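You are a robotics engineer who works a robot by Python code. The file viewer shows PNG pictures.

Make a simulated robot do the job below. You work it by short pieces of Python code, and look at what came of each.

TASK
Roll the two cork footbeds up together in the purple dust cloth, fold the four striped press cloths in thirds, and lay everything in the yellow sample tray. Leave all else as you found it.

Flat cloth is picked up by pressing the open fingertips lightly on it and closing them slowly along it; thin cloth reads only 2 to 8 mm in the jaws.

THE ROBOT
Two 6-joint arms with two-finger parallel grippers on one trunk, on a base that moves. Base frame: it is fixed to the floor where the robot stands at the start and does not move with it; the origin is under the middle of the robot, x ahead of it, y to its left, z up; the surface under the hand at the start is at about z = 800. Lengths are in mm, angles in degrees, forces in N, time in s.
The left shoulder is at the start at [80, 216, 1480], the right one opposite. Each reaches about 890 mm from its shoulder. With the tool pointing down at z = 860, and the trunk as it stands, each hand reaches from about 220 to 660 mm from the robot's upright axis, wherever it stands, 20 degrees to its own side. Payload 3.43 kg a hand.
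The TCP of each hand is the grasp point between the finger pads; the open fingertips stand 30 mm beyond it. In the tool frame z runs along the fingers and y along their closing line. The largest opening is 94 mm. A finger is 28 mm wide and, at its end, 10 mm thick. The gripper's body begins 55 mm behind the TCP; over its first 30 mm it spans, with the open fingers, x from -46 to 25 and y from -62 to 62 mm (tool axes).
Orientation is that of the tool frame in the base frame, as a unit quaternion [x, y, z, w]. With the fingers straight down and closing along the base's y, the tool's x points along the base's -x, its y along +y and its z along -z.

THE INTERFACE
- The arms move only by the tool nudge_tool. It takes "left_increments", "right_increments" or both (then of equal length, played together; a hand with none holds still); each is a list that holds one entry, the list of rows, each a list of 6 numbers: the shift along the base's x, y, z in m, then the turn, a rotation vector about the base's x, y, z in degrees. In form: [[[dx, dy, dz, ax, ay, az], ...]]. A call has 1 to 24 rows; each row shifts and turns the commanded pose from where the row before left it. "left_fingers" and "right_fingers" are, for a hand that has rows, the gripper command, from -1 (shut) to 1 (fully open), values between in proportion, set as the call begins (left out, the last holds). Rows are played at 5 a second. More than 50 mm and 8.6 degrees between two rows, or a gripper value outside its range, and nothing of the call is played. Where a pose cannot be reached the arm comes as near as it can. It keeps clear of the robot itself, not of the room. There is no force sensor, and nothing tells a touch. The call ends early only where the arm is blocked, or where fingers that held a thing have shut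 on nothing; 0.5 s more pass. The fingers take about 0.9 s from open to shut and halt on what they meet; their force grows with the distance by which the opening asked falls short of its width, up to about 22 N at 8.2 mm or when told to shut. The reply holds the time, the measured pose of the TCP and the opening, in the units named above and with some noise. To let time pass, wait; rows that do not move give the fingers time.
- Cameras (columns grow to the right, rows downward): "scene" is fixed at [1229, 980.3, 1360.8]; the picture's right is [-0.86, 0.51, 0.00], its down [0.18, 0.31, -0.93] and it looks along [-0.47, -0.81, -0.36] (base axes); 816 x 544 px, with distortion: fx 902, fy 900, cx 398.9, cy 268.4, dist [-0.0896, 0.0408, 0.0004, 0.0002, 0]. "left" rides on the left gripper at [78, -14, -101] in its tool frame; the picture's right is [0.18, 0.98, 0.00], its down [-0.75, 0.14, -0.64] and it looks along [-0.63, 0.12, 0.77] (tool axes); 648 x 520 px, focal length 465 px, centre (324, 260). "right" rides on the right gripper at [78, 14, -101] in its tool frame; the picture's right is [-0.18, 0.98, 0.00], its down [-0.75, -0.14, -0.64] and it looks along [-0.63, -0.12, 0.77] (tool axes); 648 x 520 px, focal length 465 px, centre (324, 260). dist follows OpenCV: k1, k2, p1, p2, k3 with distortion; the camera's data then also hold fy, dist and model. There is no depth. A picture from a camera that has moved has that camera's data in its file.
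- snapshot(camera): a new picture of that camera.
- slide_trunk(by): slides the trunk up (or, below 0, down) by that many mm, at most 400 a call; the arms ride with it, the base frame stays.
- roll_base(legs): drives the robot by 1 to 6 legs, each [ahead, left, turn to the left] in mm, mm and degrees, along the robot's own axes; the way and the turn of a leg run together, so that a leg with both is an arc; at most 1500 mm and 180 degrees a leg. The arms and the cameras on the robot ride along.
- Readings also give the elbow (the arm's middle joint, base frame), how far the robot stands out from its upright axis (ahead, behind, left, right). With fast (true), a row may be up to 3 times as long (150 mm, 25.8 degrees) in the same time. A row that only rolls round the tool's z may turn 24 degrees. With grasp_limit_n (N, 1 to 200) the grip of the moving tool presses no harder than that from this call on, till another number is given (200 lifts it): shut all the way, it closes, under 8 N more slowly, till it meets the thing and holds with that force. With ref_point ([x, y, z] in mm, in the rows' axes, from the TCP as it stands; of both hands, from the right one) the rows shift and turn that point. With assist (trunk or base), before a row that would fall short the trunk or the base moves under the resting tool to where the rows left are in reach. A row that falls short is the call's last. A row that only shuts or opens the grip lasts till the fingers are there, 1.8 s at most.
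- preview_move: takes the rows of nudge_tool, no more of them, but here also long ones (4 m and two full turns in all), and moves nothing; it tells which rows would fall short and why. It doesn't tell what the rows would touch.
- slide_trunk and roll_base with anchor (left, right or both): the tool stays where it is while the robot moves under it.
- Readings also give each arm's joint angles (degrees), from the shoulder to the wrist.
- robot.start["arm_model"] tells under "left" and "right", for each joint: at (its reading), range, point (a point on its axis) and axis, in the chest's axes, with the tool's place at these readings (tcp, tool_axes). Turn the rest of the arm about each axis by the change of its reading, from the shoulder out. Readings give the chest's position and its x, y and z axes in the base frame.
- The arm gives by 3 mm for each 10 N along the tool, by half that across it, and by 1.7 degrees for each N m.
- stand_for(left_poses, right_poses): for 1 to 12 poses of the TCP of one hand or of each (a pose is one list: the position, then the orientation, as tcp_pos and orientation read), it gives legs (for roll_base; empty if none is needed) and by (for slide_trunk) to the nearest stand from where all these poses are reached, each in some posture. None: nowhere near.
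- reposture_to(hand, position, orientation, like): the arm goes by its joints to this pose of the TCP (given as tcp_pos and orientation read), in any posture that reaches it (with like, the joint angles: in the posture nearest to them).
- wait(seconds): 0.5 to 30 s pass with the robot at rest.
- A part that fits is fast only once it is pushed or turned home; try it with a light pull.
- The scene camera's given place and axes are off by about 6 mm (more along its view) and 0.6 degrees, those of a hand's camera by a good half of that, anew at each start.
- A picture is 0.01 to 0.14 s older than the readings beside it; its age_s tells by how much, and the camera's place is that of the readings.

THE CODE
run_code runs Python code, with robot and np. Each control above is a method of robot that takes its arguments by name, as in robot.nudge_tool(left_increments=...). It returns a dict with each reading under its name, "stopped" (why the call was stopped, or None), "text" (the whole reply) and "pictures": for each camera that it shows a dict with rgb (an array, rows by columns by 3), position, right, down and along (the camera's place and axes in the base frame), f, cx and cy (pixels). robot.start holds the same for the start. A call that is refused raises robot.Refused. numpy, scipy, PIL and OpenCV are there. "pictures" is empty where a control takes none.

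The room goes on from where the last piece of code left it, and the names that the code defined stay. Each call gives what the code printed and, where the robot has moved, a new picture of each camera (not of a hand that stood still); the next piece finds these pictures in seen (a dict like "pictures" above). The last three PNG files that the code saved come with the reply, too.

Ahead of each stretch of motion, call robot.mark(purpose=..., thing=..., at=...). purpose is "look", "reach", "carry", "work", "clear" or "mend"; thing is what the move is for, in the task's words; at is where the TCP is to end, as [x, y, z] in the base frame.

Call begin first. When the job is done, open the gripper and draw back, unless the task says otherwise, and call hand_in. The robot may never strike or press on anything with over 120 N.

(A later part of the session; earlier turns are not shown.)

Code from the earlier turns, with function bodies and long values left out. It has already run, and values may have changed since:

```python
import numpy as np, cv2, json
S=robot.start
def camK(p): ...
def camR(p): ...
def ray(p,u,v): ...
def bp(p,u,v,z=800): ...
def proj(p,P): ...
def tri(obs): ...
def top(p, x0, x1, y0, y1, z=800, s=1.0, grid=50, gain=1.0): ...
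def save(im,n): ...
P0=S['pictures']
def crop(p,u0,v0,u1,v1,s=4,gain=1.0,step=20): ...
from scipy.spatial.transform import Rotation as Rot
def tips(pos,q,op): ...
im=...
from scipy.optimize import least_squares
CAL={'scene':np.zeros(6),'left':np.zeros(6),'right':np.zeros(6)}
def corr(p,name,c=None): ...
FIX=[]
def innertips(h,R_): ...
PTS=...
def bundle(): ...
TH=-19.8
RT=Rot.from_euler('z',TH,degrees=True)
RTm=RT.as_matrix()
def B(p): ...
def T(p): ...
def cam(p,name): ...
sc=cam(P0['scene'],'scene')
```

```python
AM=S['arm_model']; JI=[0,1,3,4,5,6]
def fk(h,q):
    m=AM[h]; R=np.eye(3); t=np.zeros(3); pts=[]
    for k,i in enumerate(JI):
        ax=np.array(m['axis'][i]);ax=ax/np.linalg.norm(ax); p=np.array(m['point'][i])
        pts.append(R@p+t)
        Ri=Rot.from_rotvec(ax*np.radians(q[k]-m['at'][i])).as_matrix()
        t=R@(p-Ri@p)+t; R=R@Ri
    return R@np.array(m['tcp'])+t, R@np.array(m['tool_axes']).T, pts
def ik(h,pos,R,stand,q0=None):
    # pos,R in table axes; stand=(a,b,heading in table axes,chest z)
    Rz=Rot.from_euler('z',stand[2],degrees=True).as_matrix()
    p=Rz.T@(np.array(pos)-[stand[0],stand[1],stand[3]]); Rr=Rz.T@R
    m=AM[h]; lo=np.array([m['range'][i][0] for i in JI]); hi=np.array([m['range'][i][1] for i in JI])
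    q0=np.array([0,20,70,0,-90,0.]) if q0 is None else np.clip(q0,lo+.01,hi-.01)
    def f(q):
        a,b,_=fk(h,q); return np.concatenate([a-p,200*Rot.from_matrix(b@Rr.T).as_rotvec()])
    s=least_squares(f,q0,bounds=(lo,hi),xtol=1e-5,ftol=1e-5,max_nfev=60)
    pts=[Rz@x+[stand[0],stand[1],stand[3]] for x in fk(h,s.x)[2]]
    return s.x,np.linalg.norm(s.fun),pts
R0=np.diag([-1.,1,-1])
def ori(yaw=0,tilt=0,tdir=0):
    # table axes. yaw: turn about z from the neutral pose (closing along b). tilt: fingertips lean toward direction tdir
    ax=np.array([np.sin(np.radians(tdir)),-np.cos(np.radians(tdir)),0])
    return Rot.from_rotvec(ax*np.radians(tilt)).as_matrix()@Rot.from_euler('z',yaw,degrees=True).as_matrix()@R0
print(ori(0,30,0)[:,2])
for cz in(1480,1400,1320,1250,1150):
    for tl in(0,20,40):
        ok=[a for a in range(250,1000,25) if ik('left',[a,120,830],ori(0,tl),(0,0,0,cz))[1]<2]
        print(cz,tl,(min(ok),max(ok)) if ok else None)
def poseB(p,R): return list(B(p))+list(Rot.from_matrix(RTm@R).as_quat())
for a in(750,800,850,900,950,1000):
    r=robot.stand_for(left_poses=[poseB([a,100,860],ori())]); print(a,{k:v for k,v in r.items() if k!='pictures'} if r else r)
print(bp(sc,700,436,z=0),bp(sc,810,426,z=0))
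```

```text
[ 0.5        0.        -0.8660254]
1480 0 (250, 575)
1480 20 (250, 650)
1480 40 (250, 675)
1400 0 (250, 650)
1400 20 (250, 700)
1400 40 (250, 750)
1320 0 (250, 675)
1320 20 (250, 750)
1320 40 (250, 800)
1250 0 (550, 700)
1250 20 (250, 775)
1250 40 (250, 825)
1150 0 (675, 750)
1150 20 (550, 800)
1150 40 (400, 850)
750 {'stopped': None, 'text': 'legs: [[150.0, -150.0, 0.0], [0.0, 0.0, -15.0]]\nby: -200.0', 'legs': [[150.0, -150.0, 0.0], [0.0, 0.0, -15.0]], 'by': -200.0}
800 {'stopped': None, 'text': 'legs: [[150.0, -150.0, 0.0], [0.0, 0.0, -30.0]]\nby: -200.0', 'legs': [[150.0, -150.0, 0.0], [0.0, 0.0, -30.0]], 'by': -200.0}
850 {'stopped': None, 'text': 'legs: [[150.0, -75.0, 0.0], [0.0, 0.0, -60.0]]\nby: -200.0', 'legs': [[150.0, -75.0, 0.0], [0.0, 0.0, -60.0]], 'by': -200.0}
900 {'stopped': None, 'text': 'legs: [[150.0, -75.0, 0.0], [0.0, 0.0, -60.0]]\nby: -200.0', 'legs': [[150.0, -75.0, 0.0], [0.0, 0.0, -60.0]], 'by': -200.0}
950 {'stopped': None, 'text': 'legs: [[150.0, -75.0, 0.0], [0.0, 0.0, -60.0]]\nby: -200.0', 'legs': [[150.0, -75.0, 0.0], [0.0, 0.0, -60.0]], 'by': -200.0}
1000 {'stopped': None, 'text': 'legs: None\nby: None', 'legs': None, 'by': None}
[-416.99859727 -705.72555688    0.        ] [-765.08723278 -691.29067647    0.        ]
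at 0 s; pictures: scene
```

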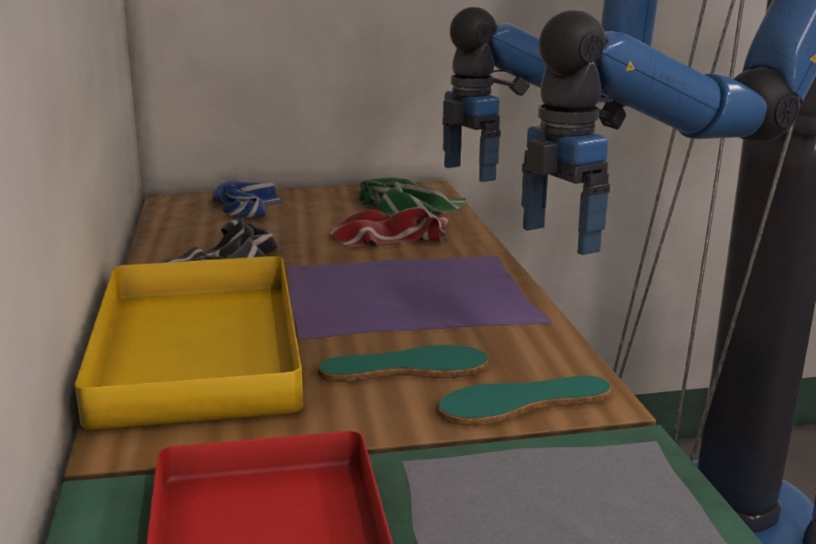

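```python
import io,contextlib
def sf(L=None,Rr=None):
    kw={}
    if L: kw['left_poses']=L
    if Rr: kw['right_poses']=Rr
    r=robot.stand_for(**kw)
    if r['legs'] is None: return None
    x=np.array([-3.5,-.1]);h=0
    for l in r['legs']:
        x=x+Rot.from_euler('z',h,degrees=True).as_matrix()[:2,:2]@np.array(l[:2]);h+=l[2]
    return T([*x,0])[:2].round(0),round(h-TH),r['by']
for a in(800,850,900,950):
  for b in(100,-100,-300):
    print(a,b,'both',sf([poseB([a,b+150,850],ori())],[poseB([a,b-150,850],ori())]))
for a in(850,900,950,1000):
  for b in(-300,-550):
    print(a,b,'right',sf(None,[poseB([a,b,850],ori())]),'left',sf([poseB([a,b,850],ori())]))
```

```text
800 100 both (array([208.,  75.]), 5, -200.0)
800 -100 both (array([ 214., -162.]), 5, -200.0)
800 -300 both (array([ 214., -162.]), -10, -200.0)
850 100 both (array([208.,  75.]), 5, -200.0)
850 -100 both (array([ 214., -162.]), 5, -200.0)
850 -300 both None
900 100 both None
900 -100 both None
900 -300 both None
950 100 both None
950 -100 both None
950 -300 both None
850 -300 right (array([189., -92.]), 20, -200.0) left (array([ 169., -258.]), -40, -200.0)
850 -550 right (array([ 194., -329.]), 20, -200.0) left (array([ 169., -258.]), -70, -200.0)
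900 -300 right (array([ 169., -258.]), 50, -200.0) left (array([ 169., -258.]), -70, -200.0)
900 -550 right (array([ 194., -329.]), 20, -200.0) left (array([ 169., -258.]), -70, -200.0)
950 -300 right (array([189., -92.]), 20, -300.0) left (array([ 169., -258.]), -40, -300.0)
950 -550 right (array([ 194., -329.]), 20, -300.0) left None
1000 -300 right (array([ 169., -258.]), 50, -300.0) left None
1000 -550 right None left None
at 0 s; pictures: scene
```

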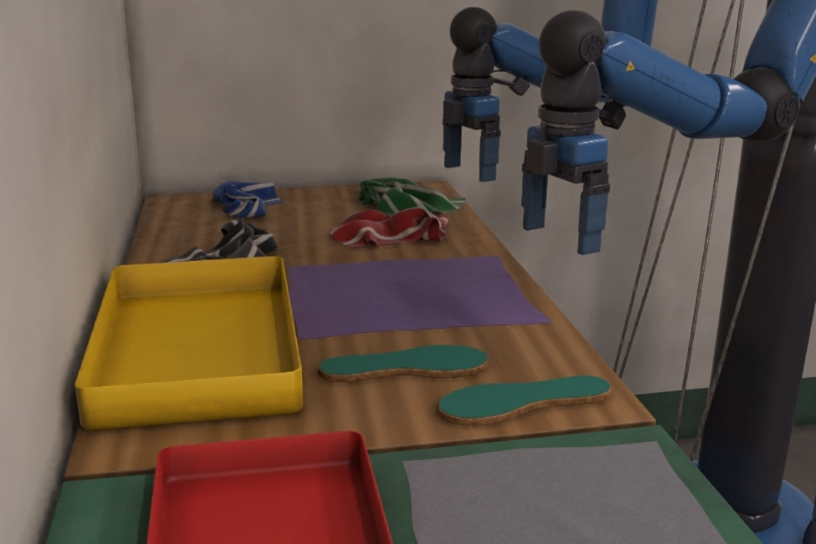

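```python
from scipy.interpolate import PchipInterpolator
from scipy.spatial.transform import Slerp
LAST=dict(S); HIST=[]
def upd(r):
    for k,v in r.items():
        if k!='pictures': LAST[k]=v
    if r.get('stopped'): print('STOPPED',r['stopped'])
    return r
def cur(h): return T(LAST[h+'_tcp_pos']), RTm.T@Rot.from_quat(LAST[h+'_orientation']).as_matrix()
def stand():
    x,y,hd=LAST['robot x, y, heading']; p=T(LAST['chest position']); return (p[0],p[1],hd-TH,p[2])
def desc(R):
    z=R[:,2]; tilt=np.degrees(np.arccos(np.clip(-z[2],-1,1))); td=np.degrees(np.arctan2(z[1],z[0]))
    R2=ori(0,tilt,td)@R0.T; Y=R2.T@R@R0.T
    return round(np.degrees(np.arctan2(Y[1,0],Y[0,0])),1),round(tilt,1),round(td)
def status():
    for h in('left','right'):
        p,R=cur(h); print(h,p.round(1),desc(R),'open',LAST[h+'_opening'],'q',LAST[h+'_joint angles'])
    print('stand',np.round(stand(),1),'clock',LAST['clock'])
def mark(purpose,thing,at): robot.mark(purpose=purpose,thing=thing,at=[float(round(x)) for x in B(at)])
def drive(a,b,hd=0,**kw):
    x,y,h0=LAST['robot x, y, heading']; d=B([a,b,0])[:2]-[x,y]; th=hd+TH-h0
    v=Rot.from_euler('z',-(h0+th/2),degrees=True).as_matrix()[:2,:2]@d/np.sinc(np.radians(th/2)/np.pi)
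    r=upd(robot.roll_base(legs=[[float(v[0]),float(v[1]),float(th)]],**kw)); sync(); return r
CMD={}
def sync():
    for h in('left','right'): CMD[h]=cur(h)
def trunk(z,**kw):
    r=upd(robot.slide_trunk(by=float(z-LAST['chest position'][2]),**kw)); sync(); return r
sync()
for cz in(1400,1420):
  for p,o in[([395,86,830],ori(-90)),([745,86,830],ori(-90)),([490,365,830],ori()),([550,86,960],ori(-90)),([450,86,940],ori(-90)),([400,86,900],ori(-90))]:
    q,e,pts=ik('left',p,o,(140,-14,0,cz)); print(cz,p,q.round(0),round(e,1))
mark('reach','cork footbed',[630,245,900])
r=drive(140,-14); print(r['text']); status()
```

```text
1400 [395, 86, 830] [-33. -23. 117.   0. -93. -57.] 0.0
1400 [745, 86, 830] [-12.  33.  49.   0. -82. -78.] 0.0
1400 [490, 365, 830] [ 31.  -6. 103.  -0. -96. -31.] 0.0
1400 [550, 86, 960] [ -19.    1.  118.    0. -115.  -71.] 14.2
1400 [450, 86, 940] [ -27.  -13.  129.    0. -115.  -63.] 2.9
1400 [400, 86, 900] [ -33.  -22.  128.    0. -107.  -57.] 0.0
1420 [395, 86, 830] [-33. -23. 113.   0. -90. -57.] 0.0
1420 [745, 86, 830] [-12.  35.  42.   0. -77. -78.] 0.0
1420 [490, 365, 830] [ 31.  -6.  99.  -0. -93. -31.] 0.0
1420 [550, 86, 960] [ -19.    1.  114.    0. -115.  -71.] 3.1
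1420 [450, 86, 940] [ -27.  -14.  126.    0. -112.  -63.] 0.0
1420 [400, 86, 900] [ -33.  -22.  125.    0. -103.  -57.] 0.0
clock: 2.1
left_tcp_pos: [703.4, -80.8, 1038.4]
left_orientation: [0.175, 0.985, -0.001, 0.003]
left_opening: 94.0
left_joint angles: [-5.0, 20.0, 0.0, 93.1, -0.1, -112.9, 4.8]
left_elbow: [425.0, 47.0, 1152.0]
right_tcp_pos: [421.5, -417.3, 1008.0]
right_orientation: [0.174, 0.985, 0.0, 0.001]
right_opening: 94.0
right_joint angles: [3.9, -4.2, 0.0, 118.3, 0.0, -114.2, -3.9]
right_elbow: [144.0, -295.0, 1116.0]
trunk travel left (down, up): [-812.0, 28.0]
robot x, y, heading: [129.8, -57.4, -20.1]
stands out: [590.0, 390.0, 350.0, 380.0]
chest position: [131.6, -58.6, 1480.2]
chest axes: [[0.9395, -0.3425, 0.0013], [0.3425, 0.9395, -0.0011], [-0.0008, 0.0015, 1.0]]
left [ 689.2  162.2 1038.4] (np.float64(-0.3), np.float64(0.4), -9) open 94.0 q [-5.0, 20.0, 0.0, 93.1, -0.1, -112.9, 4.8]
right [ 537.9 -249.9 1008. ] (np.float64(-0.2), np.float64(0.1), 10) open 94.0 q [3.9, -4.2, 0.0, 118.3, 0.0, -114.2, -3.9]
stand [ 1.4370e+02 -1.0600e+01 -3.0000e-01  1.4802e+03] clock 2.1
at 2 s; pictures: scene, right, left
```

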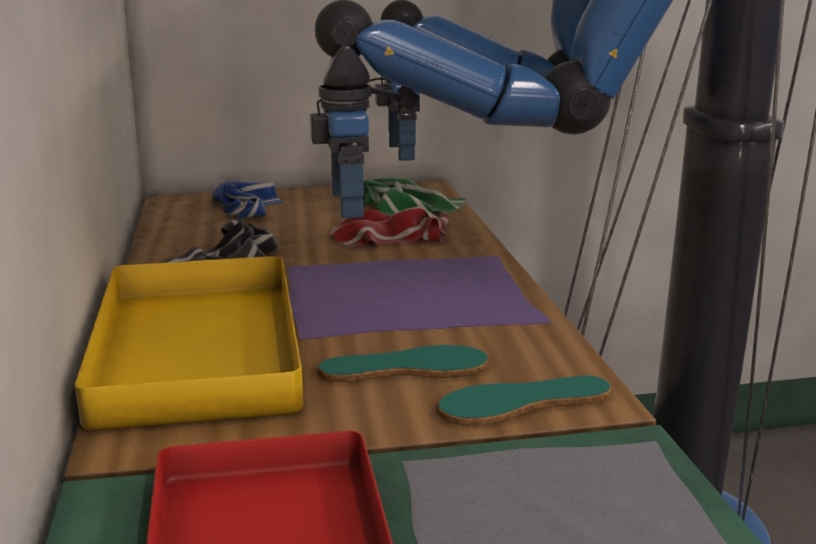

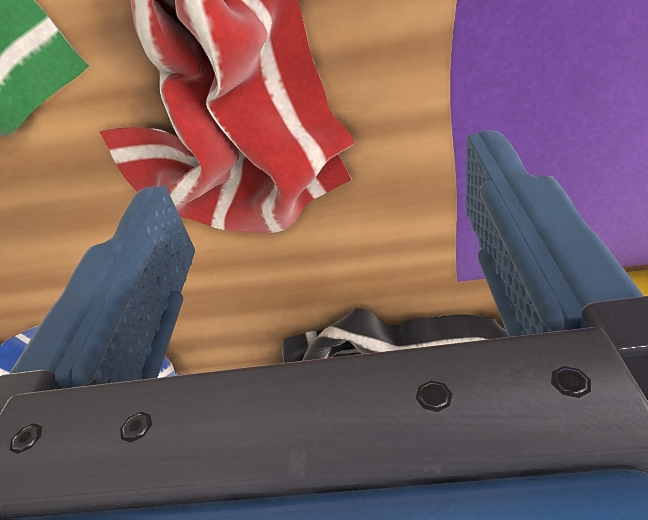

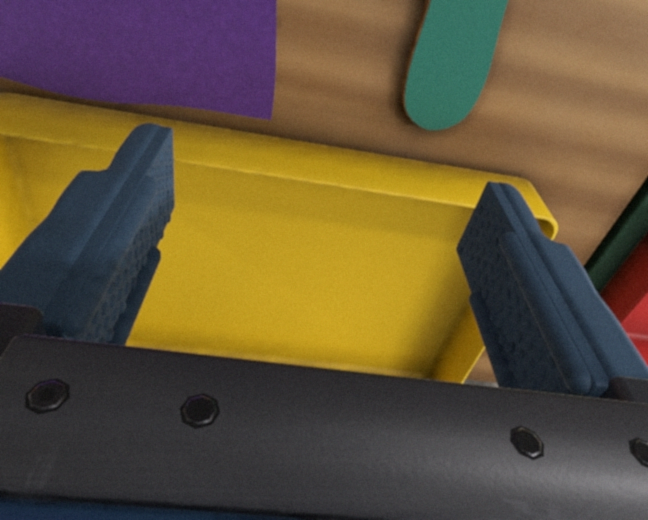

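```python
P1=dict(seen)
PTS[2]=dict(obs=[('right',P0['right'],197,346),('scene',P0['scene'],287.5,266.5),('right',P1['right'],456.3,281)])
PTS.append(dict(obs=[('left',P1['left'],271,119),('scene',P0['scene'],299,338.5)]))
PTS.append(dict(obs=[('right',P0['right'],95,221),('right',P1['right'],353,143.5)]))
PTS.append(dict(obs=[('right',P0['right'],99.5,244),('right',P1['right'],351,179.5)]))
im=crop(P1['scene'],300,130,440,230,s=8,gain=1.5)
for h in('left','right'):
    for uv in proj(corr(P1['scene'],'scene'),tips(LAST[h+'_tcp_pos'],LAST[h+'_orientation'],94)):
        cv2.circle(im,(int((uv[0]-300+.5)*8),int((uv[1]-130+.5)*8)),2,(255,0,0),-1)
save(im,'a.png')
bundle()
save(np.hstack([top(cam(P1['left'],'left'),500,1000,50,450,z=810,s=1.5),top(cam(P0['left'],'left'),350,850,150,500,z=810,s=1.5)]),'b.png')
save(np.hstack([top(cam(P1['right'],'right'),400,900,-550,-100,z=810,s=1.8),top(cam(P1['scene'],'scene'),300,800,100,450,z=810,s=1.8)]),'c.png')
```

```text
{'scene': array([-4.83, -3.98, 10.01, -0.32,  0.29, -0.02]), 'left': array([-1.05, -2.36,  4.7 , -0.12, -0.06, -0.05]), 'right': array([ 1.51, -3.87,  0.18,  0.02, -0.01,  0.13])}
[[ 514.3  336.7  800.6]
 [ 792.1  221.9  802. ]
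 [ 654.2 -416.   800.5]
 [ 759.9 -131.3  801.8]
 [ 483.7 -429.9  815.2]
 [ 514.3 -447.6  801.6]]
[ 0.1 -0.1 -0.1 -0.1  0.1  0.1 -0.  -0.1  0.4 -0.6  0.5  0.6 -0.7 -0.5
 -1.   0.4  0.1 -0.4  0.7  1.1 -0.  -0.1 -0.3 -0.9  0.4 -0.1 -0.5  0.1
 -0.1  0.1  0.1  0.  -0.5  0.1  0.1  0.3  0.3  0.1  0.  -0.  -0.  -0.
 -0.  -0.   0.   0.   0.1  0.3 -0.2 -0.2]
at 2 s; pictures: a.png, b.png, c.png
```

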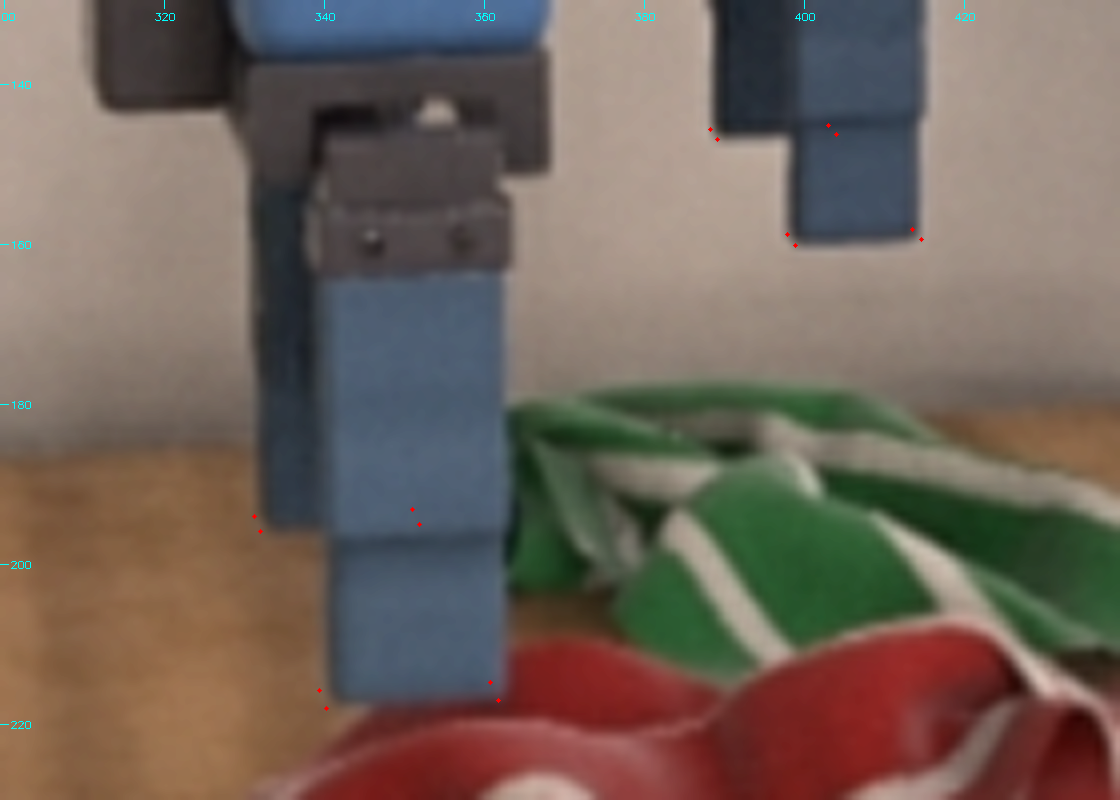

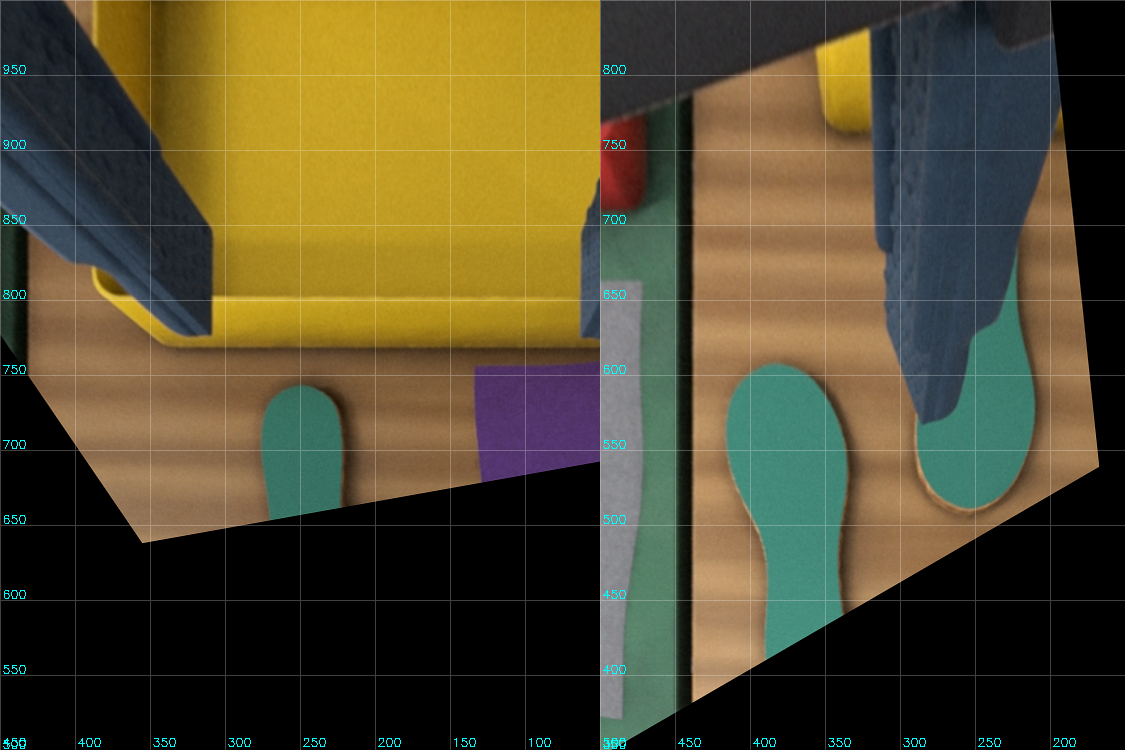

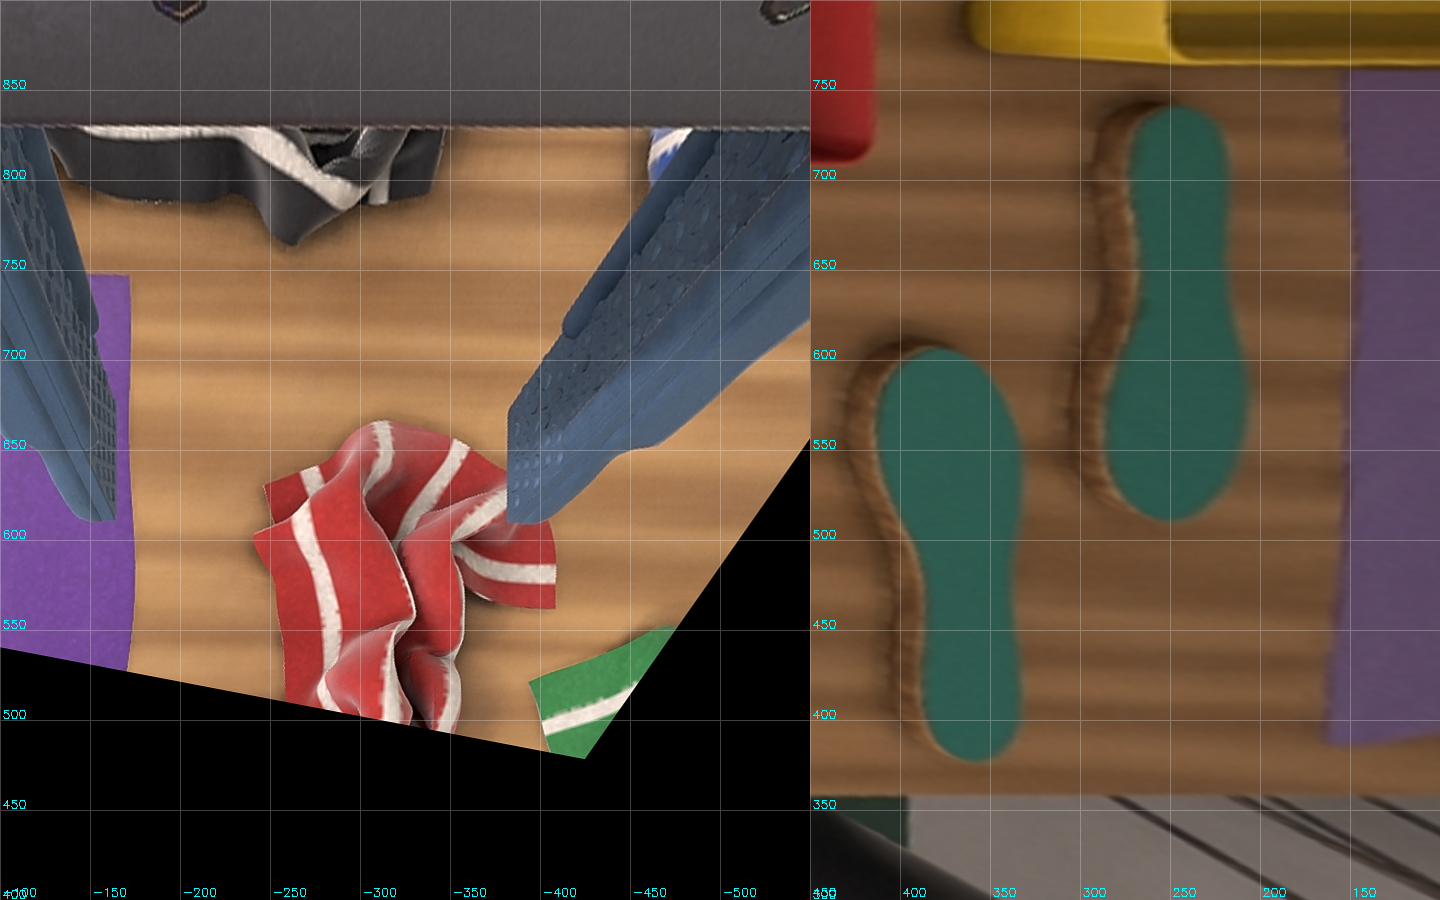

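```python
np.set_printoptions(suppress=True,linewidth=150)
def desc(R):
    z=R[:,2]; tilt=np.degrees(np.arccos(np.clip(-z[2],-1,1))); td=np.degrees(np.arctan2(z[1],z[0]))
    R2=ori(0,tilt,td)@R0.T; Y=R2.T@R@R0.T
    return float(round(np.degrees(np.arctan2(Y[1,0],Y[0,0])),1)),float(round(tilt,1)),int(round(td))
def plan(W,v=200,w=36,ease=0.35,nmin=1):
    hs=list(W); n=len(W[hs[0]])
    P={h:[CMD[h][0]]+[np.array(x[0],float) for x in W[h]] for h in hs}
    Q={}
    for h in hs:
        Q[h]=[CMD[h][1]]
        for x in W[h]: Q[h].append(Q[h][-1] if x[1] is None else x[1])
    vs=v if hasattr(v,'__len__') else [v]*n
    dt=[max([0.05]+[np.linalg.norm(P[h][i+1]-P[h][i])/vs[i] for h in hs]+[np.degrees(Rot.from_matrix(Q[h][i+1]@Q[h][i].T).magnitude())/w for h in hs]) for i in range(n)]
    t=np.concatenate([[0],np.cumsum(dt)]); Tt=t[-1]; e=min(ease,Tt)
    N=max(nmin,int(np.ceil((Tt+e)/0.2)))
    while True:
        u=np.linspace(0,Tt+e,N+1)
        s=np.where(u<e,u*u/(2*e),np.where(u>Tt,Tt-(Tt+e-u)**2/(2*e),u-e/2)) if e>0 else u
        s=np.clip(s,0,Tt); out={}; ok=True
        for h in hs:
            pp=PchipInterpolator(t,np.array(P[h]))(s); rr=Slerp(t,Rot.from_matrix(np.array(Q[h])))(s)
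            dp=np.diff(pp,axis=0); dr=np.degrees((rr[1:]*rr[:-1].inv()).as_rotvec())
            if np.linalg.norm(dp,axis=1).max()>49 or np.linalg.norm(dr,axis=1).max()>8.5: ok=False
            out[h]=(pp,rr,np.hstack([dp@RTm.T/1000,dr@RTm.T]))
        if ok: return out
        N+=1
def check(out,st=None):
    good=True
    for h,(pp,rr,rows) in out.items():
        q=np.array(LAST[h+'_joint angles'])[JI]
        for i in range(1,len(pp)):
            q2,e,pts=ik(h,pp[i],rr[i].as_matrix(),st or stand(),q)
            if e>3 or np.abs(q2-q).max()>35: print('IK?',h,i,pp[i].round(0),q2.round(0),round(e,1)); good=False
            q=q2
    return good
def move(L=None,R=None,lf=None,rf=None,v=200,w=36,ease=0.35,dry=False,force=False,nmin=1,quiet=False,**kw):
    W={}
    if L: W['left']=L
    if R: W['right']=R
    out=plan(W,v,w,ease,nmin); N=len(next(iter(out.values()))[2])
    good=check(out)
    if dry or (not good and not force):
        print('rows',N,'ok' if good else 'NOT MOVED')
        if not dry: raise RuntimeError('reach')
        return good
    k=int(np.ceil(N/24)); cuts=np.linspace(0,N,k+1).round().astype(int)
    for j in range(k):
        a=dict(kw)
        for h in out:
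            a[h+'_increments']=[out[h][2][cuts[j]:cuts[j+1]].tolist()]
            f={'left':lf,'right':rf}[h]
            if f is not None and j==0: a[h+'_fingers']=float(f)
        r=upd(robot.nudge_tool(**a))
        for h in out: CMD[h]=(out[h][0][cuts[j+1]],out[h][1][int(cuts[j+1])].as_matrix())
        if r['stopped']:
            print(r['text']); sync(); raise RuntimeError('stopped')
    if not quiet:
        for h in out: print(h,'at',cur(h)[0].round(1),'err',(cur(h)[0]-CMD[h][0]).round(1),desc(cur(h)[1]),'open',LAST[h+'_opening'])
    return r
def F(mm): return mm/47.-1
def grip(l=None,r=None,n=1,**kw):
    a=dict(kw)
    if l is not None: a['left_increments']=[[[0]*6]*n]; a['left_fingers']=float(l)
    if r is not None: a['right_increments']=[[[0]*6]*n]; a['right_fingers']=float(r)
    x=upd(robot.nudge_tool(**a)); print('open',LAST['left_opening'],LAST['right_opening']); return x
mark('reach','cork footbed',[638,244,832])
trunk(1425); status()
r=move(L=[([638,244,885],ori(0))]); print(r['text'])
```

```text
left [690.6 161.  983.6] (-0.3, 0.3, 36) open 94.0 q [-5.0, 20.0, 0.0, 93.3, -0.1, -113.1, 4.8]
right [ 539.2 -251.1  952.3] (-0.2, 0.0, 0) open 94.0 q [4.0, -4.2, 0.0, 118.4, 0.0, -114.2, -3.9]
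stand [ 145.7  -12.2   -0.3 1425. ] clock 3.4
left at [638.1 244.3 883.6] err [ 0.1  0.3 -1.4] (-0.0, 0.2, -35) open 94.0
clock: 4.9
left_tcp_pos: [683.1, 13.7, 883.6]
left_orientation: [0.172, 0.985, -0.001, 0.001]
left_opening: 94.0
left_joint angles: [6.0, 9.0, 0.0, 90.4, 0.1, -99.4, -5.7]
left_elbow: [373.0, 91.0, 1073.0]
right_tcp_pos: [422.7, -419.0, 952.2]
right_orientation: [0.174, 0.985, 0.0, 0.0]
right_opening: 94.0
right_joint angles: [3.9, -4.2, 0.0, 118.4, 0.0, -114.2, -3.9]
right_elbow: [144.0, -295.0, 1061.0]
left joints allow a turn about the tool's z of: [160.0, -170.0]
trunk travel left (down, up): [-757.0, 83.0]
robot x, y, heading: [130.3, -57.9, -20.1]
stands out: [540.0, 390.0, 350.0, 380.0]
chest position: [133.4, -61.0, 1425.0]
chest axes: [[0.9394, -0.3427, -0.0001], [0.3427, 0.9394, -0.0001], [0.0002, 0.0001, 1.0]]
at 5 s; pictures: scene, right, left
```

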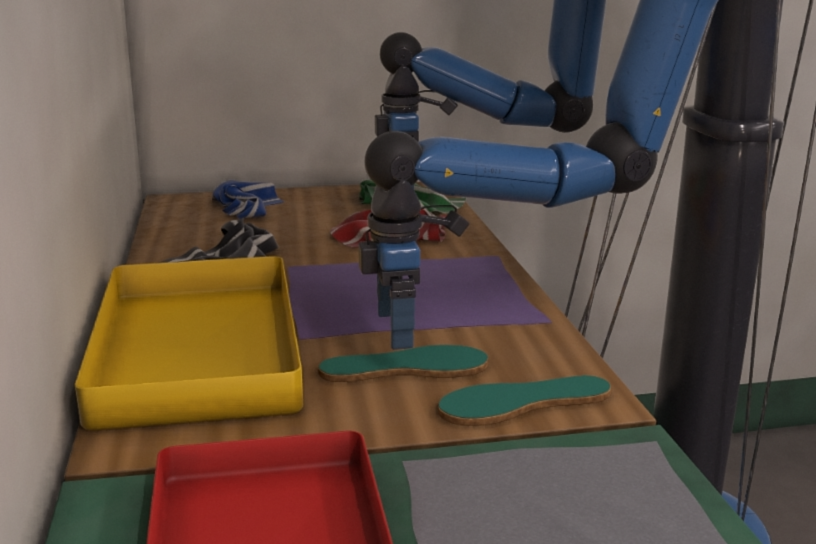

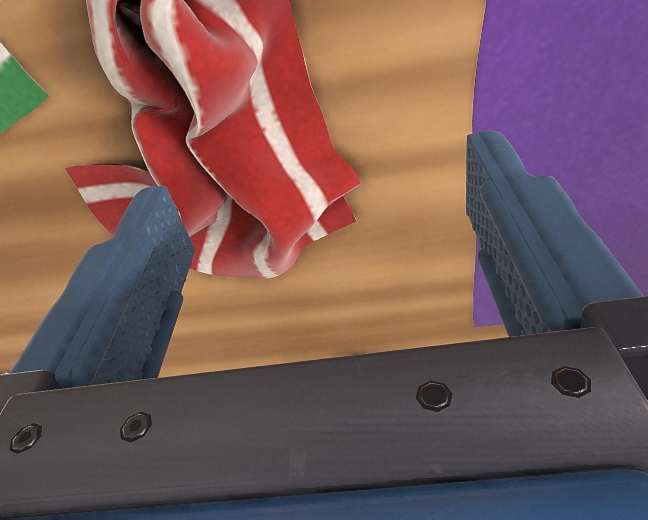

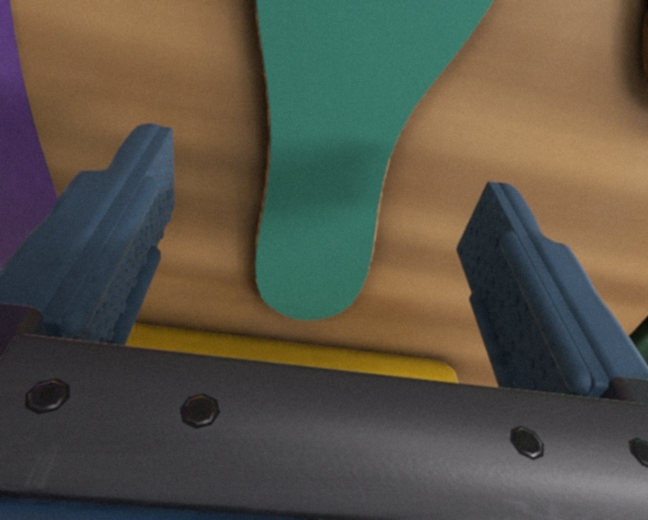

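```python
P2=dict(seen)
save(np.hstack([top(cam(P2['left'],'left'),550,780,170,330,z=810,s=3,grid=20),top(cam(P1['left'],'left'),550,780,170,330,z=810,s=3,grid=20),top(cam(P1['scene'],'scene'),550,780,170,330,z=810,s=3,grid=20)]),'a.png')
```

```text
at 5 s; pictures: a.png
```

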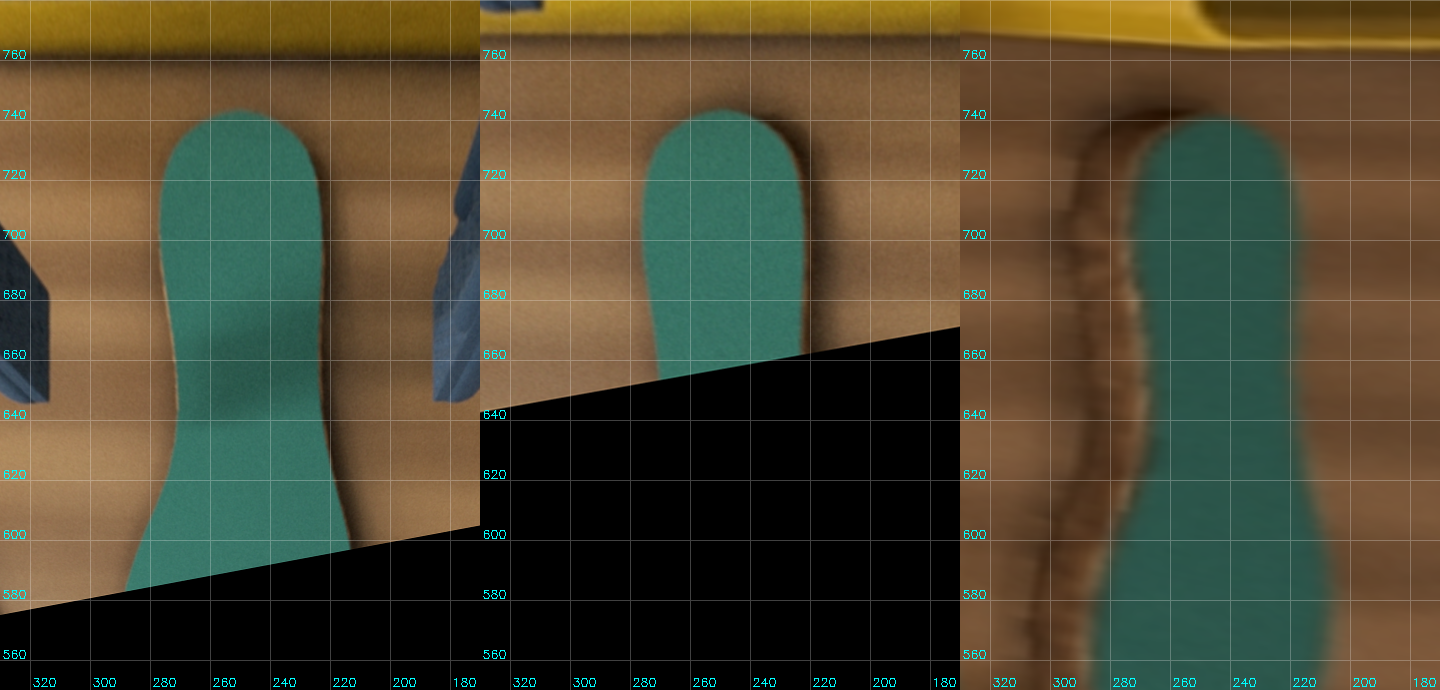

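```python
move(L=[([642,247,834],ori(0))],lf=F(76),v=120)
grip(l=-1,grasp_limit_n=12); status()
```

```text
left at [642.  246.4 839.5] err [-0.  -0.6  5.5] (0.1, 0.8, 84) open 76.0
open 68.8 94.0
left [642.6 248.2 839.4] (-0.1, 1.1, 87) open 68.8 q [5.9, 10.2, 0.0, 80.8, -1.1, -91.0, -5.8]
right [ 538.5 -251.4  952.5] (-0.2, 0.2, 55) open 94.0 q [3.9, -4.2, 0.0, 118.4, 0.0, -114.2, -3.9]
stand [ 144.4  -12.8   -0.3 1425.1] clock 7.2
at 7 s; pictures: scene, left
```

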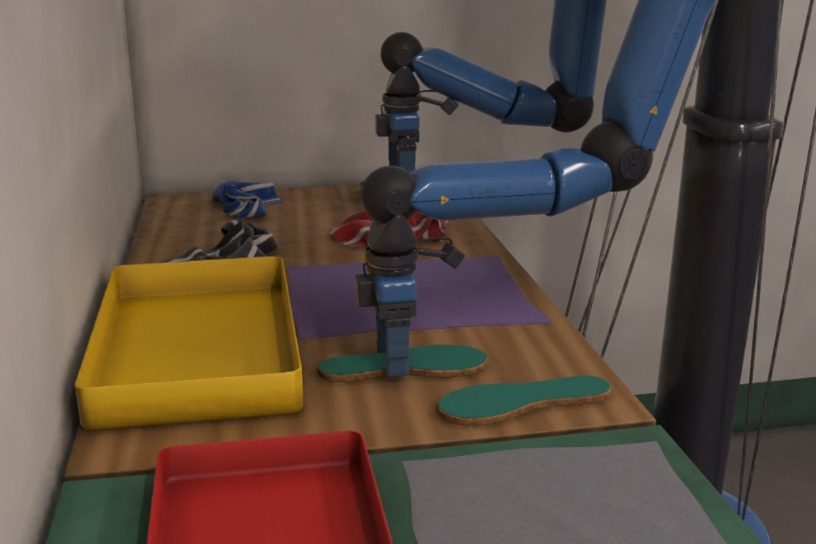

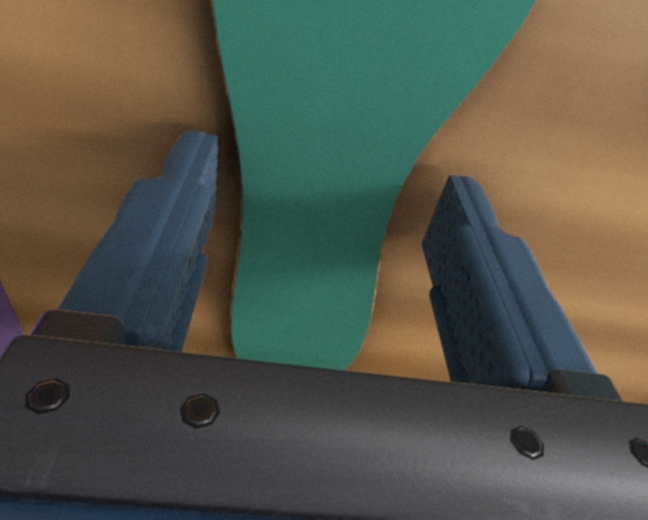

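```python
P3=dict(seen)
im=crop(P3['scene'],360,330,440,390,s=14,gain=1.6,step=10)
for uv in proj(corr(P3['scene'],'scene'),tips(LAST['left_tcp_pos'],LAST['left_orientation'],68.8)):
    cv2.circle(im,(int((uv[0]-360+.5)*14),int((uv[1]-330+.5)*14)),3,(255,0,0),-1)
save(im,'a.png')
im=crop(P3['left'],130,60,550,360,s=3,gain=1.5)
for uv in proj(corr(P3['left'],'left'),tips(LAST['left_tcp_pos'],LAST['left_orientation'],68.8)):
    cv2.circle(im,(int((uv[0]-130+.5)*3),int((uv[1]-60+.5)*3)),3,(255,0,0),-1)
save(im,'b.png')
save(np.hstack([top(cam(P3['left'],'left'),550,780,170,330,z=z,s=3,grid=20) for z in (810,815,819)]),'c.png')
```

```text
at 7 s; pictures: a.png, b.png, c.png
```

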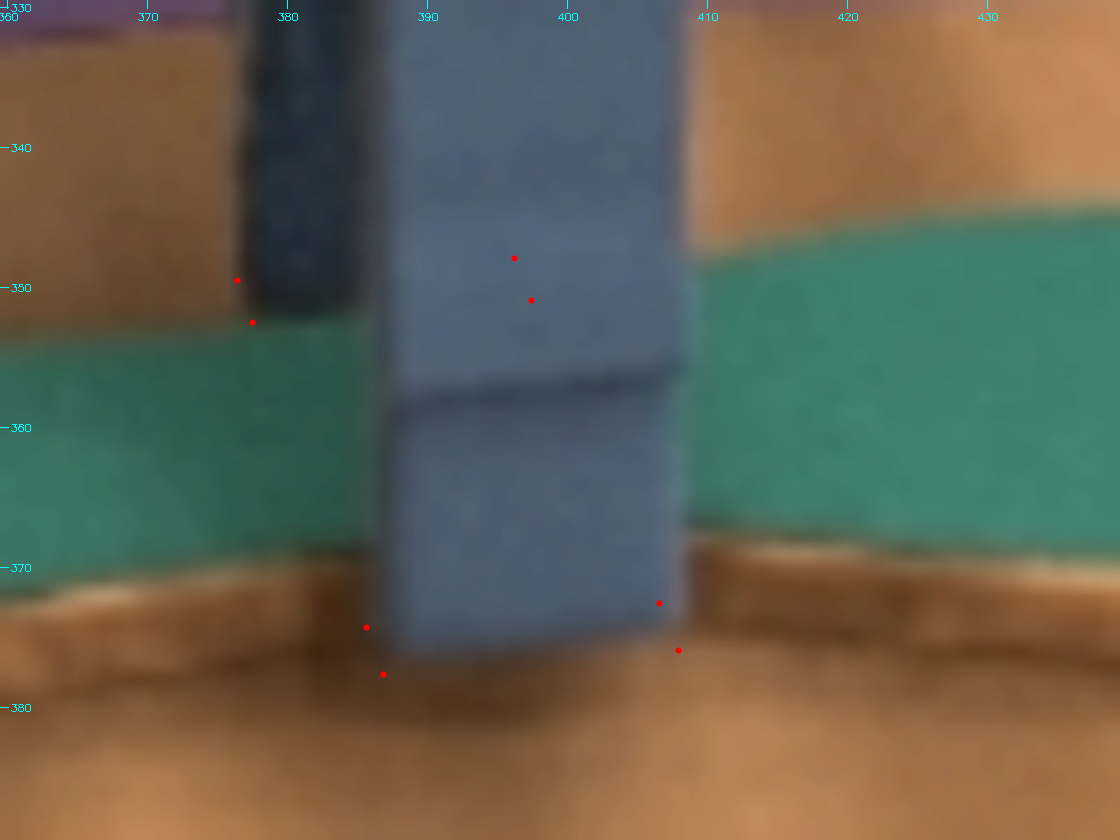

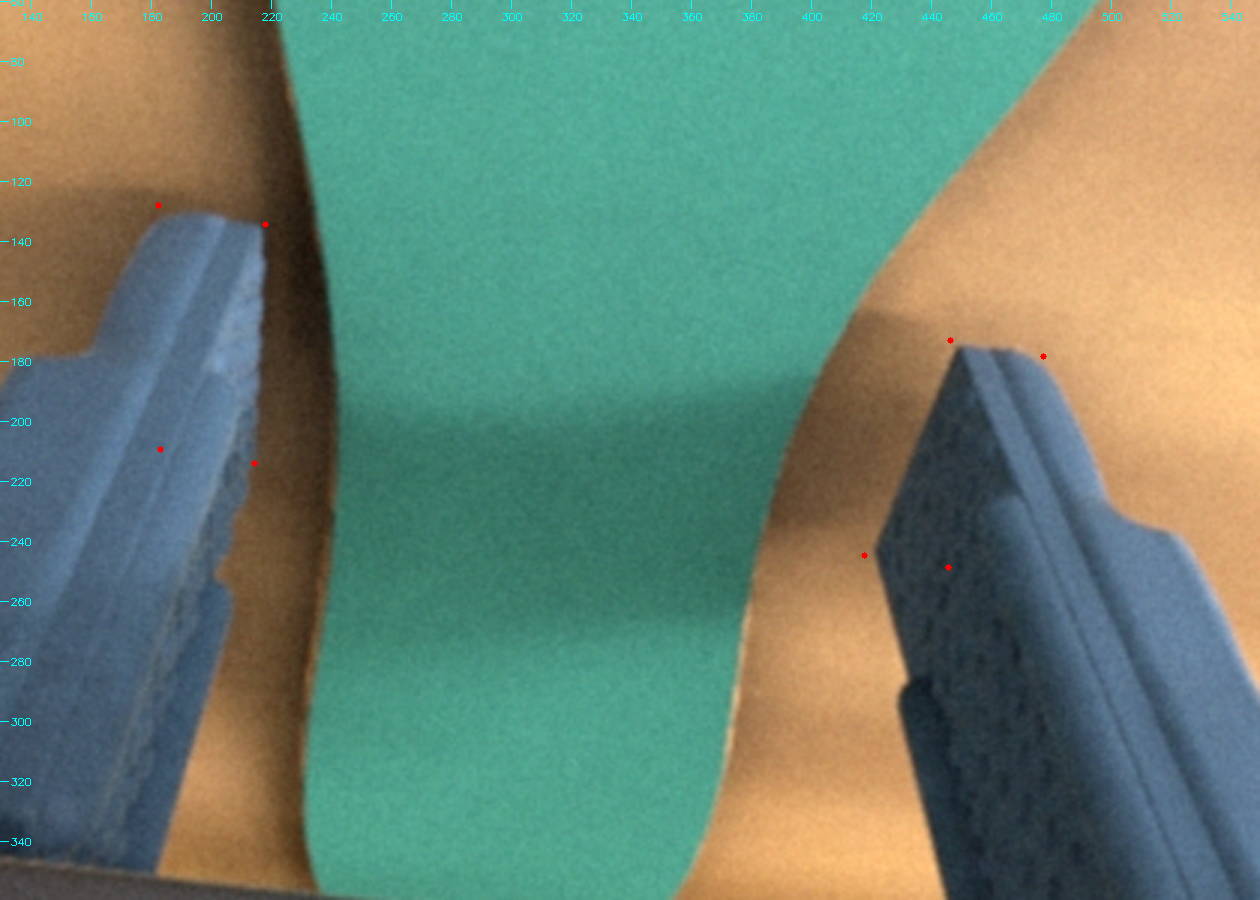

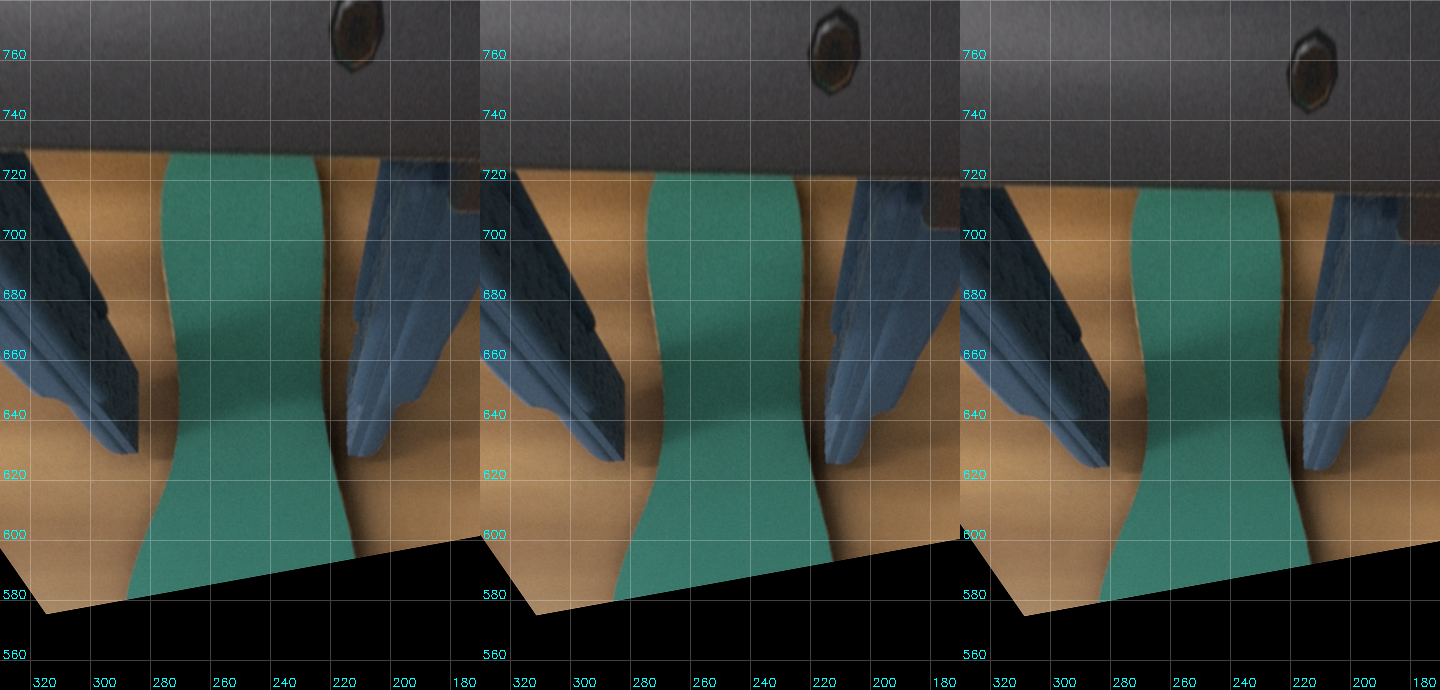

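```python
mark('mend','cork footbed',[642,249,833])
move(L=[([642,249,845],ori(0))],lf=1,v=60,nmin=3)
move(L=[([642,249,834],ori(0))],v=60)
print(LAST['text'][:200])
if cur('left')[0][2]<836: grip(l=-1,grasp_limit_n=12)
status()
```

```text
left at [642.4 248.4 844.6] err [ 0.4 -0.6 -0.4] (-0.1, 0.2, 100) open 94.0
left at [641.9 248.6 832.5] err [-0.1 -0.4 -1.5] (-0.1, 0.3, 126) open 94.0
clock: 9.6
left_tcp_pos: [688.2, 16.5, 832.5]
left_orientation: [0.173, 0.985, 0.002, -0.001]
left_opening: 94.0
left_joint angles: [6.4, 10.1, 0.0, 79.9, -0.2, -90.0, -6.3]
left_elbow: [379.0, 91.0, 
open 70.2 94.0
left [642.  248.9 833.4] (-0.1, 0.3, 126) open 70.2 q [6.5, 10.1, 0.0, 80.0, -0.2, -90.2, -6.3]
right [ 539.8 -251.1  952.1] (-0.2, 0.0, 0) open 94.0 q [3.9, -4.2, 0.0, 118.4, 0.0, -114.2, -3.9]
stand [ 146.3  -12.4   -0.3 1425. ] clock 11.5
at 12 s; pictures: scene, left
```

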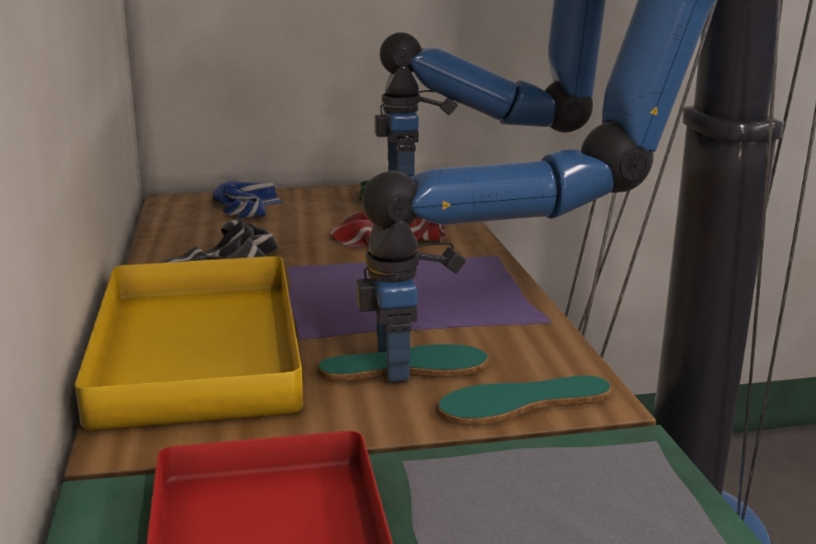

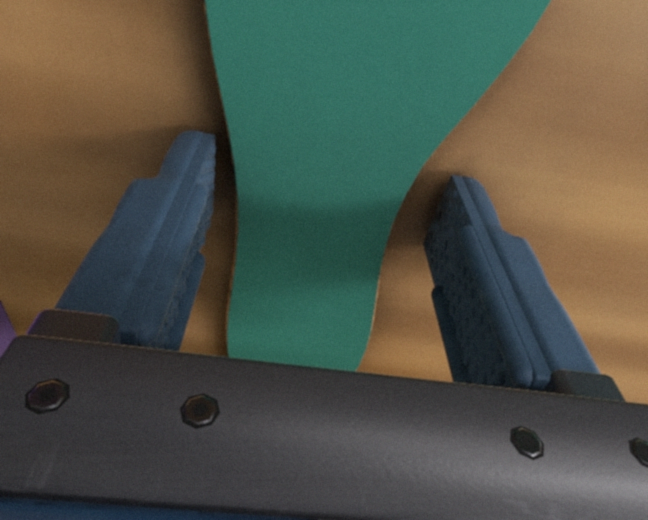

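```python
mark('carry','cork footbed',[604,-33,836])
move(L=[([640,240,862],ori(-3)),([615,60,880],ori(-62)),([604,-33,858],ori(-90))],v=[120,200,160],w=40)
P=dict(seen) if False else {'left':robot.snapshot(camera='left')['pictures']['left']}
save(top(cam(P['left'],'left'),480,740,-200,160,z=834,s=3,grid=20),'a.png')
```

```text
left at [604.5 -32.3 856.7] err [ 0.5  0.7 -1.3] (-90.2, 0.3, -152) open 70.2
at 15 s; pictures: scene, left, a.png
```

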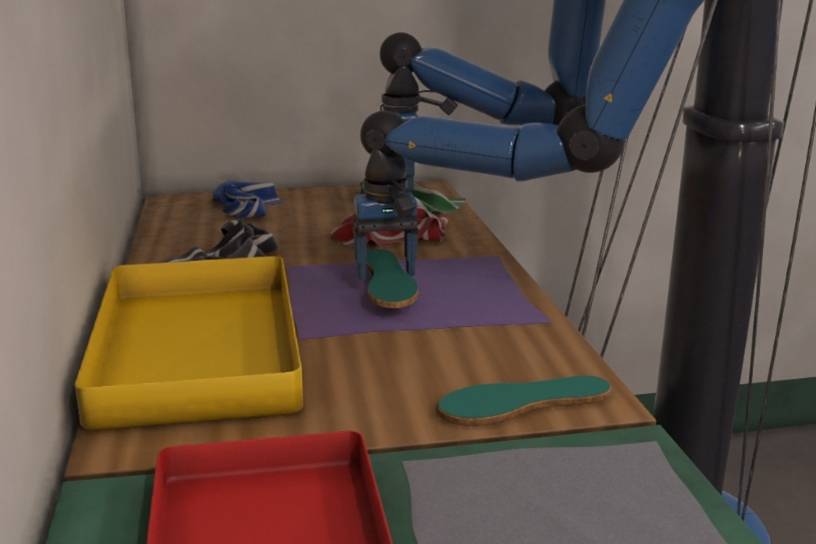

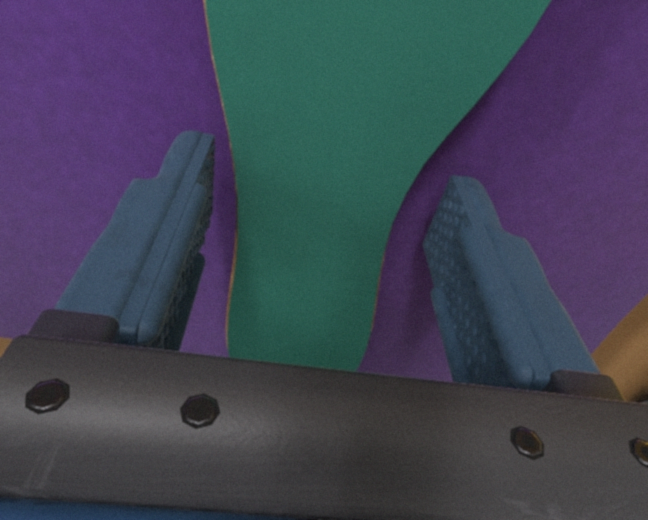

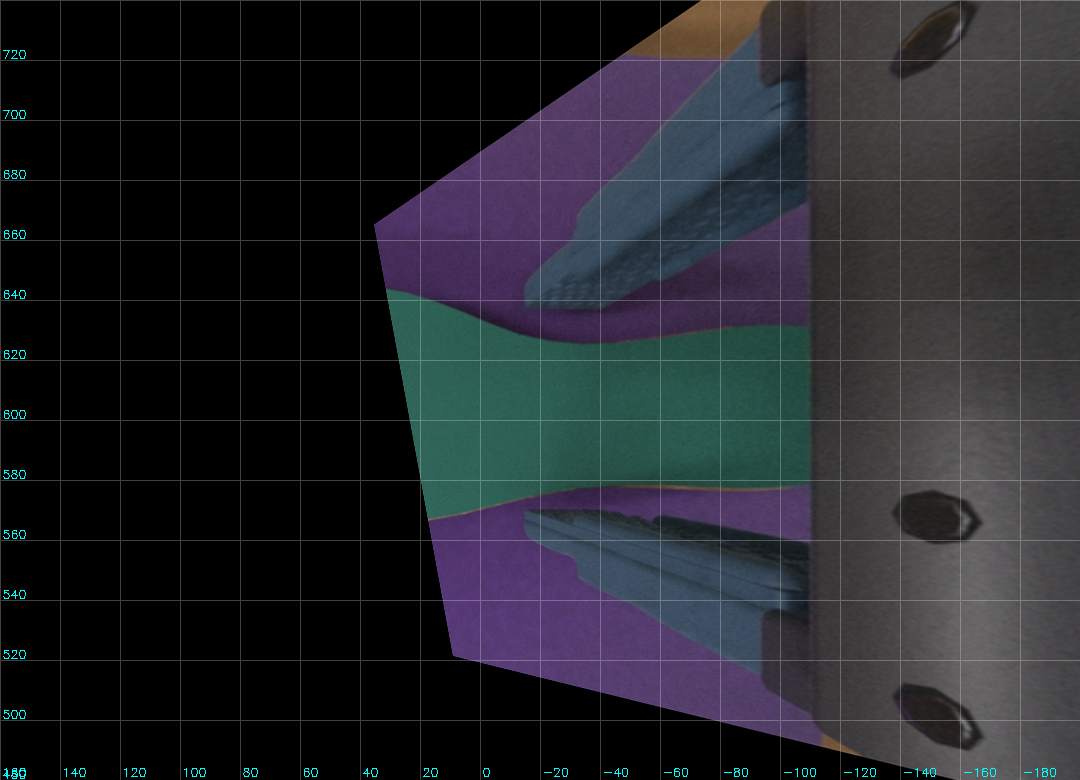

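```python
move(L=[([604,-35,836.5],ori(-90))],v=70)
mark('clear','cork footbed',[604,-35,870])
grip(l=1)
mark('reach','second cork footbed',[477,370,833])
move(L=[([602,-28,868],ori(-88)),([520,250,900],ori(-25)),([477,370,875],ori(5))],v=[140,240,200],w=40)
P4={'left':robot.snapshot(camera='left')['pictures']['left']}
save(top(cam(P4['left'],'left'),370,630,290,450,z=810,s=3,grid=20),'a.png')
```

```text
left at [603.9 -34.4 835.2] err [-0.1  0.6 -1.3] (-90.2, 0.1, -125) open 70.2
open 94.0 94.0
left at [476.6 370.8 874. ] err [-0.4  0.8 -1. ] (4.9, 0.3, 166) open 94.0
at 20 s; pictures: scene, left, a.png
```

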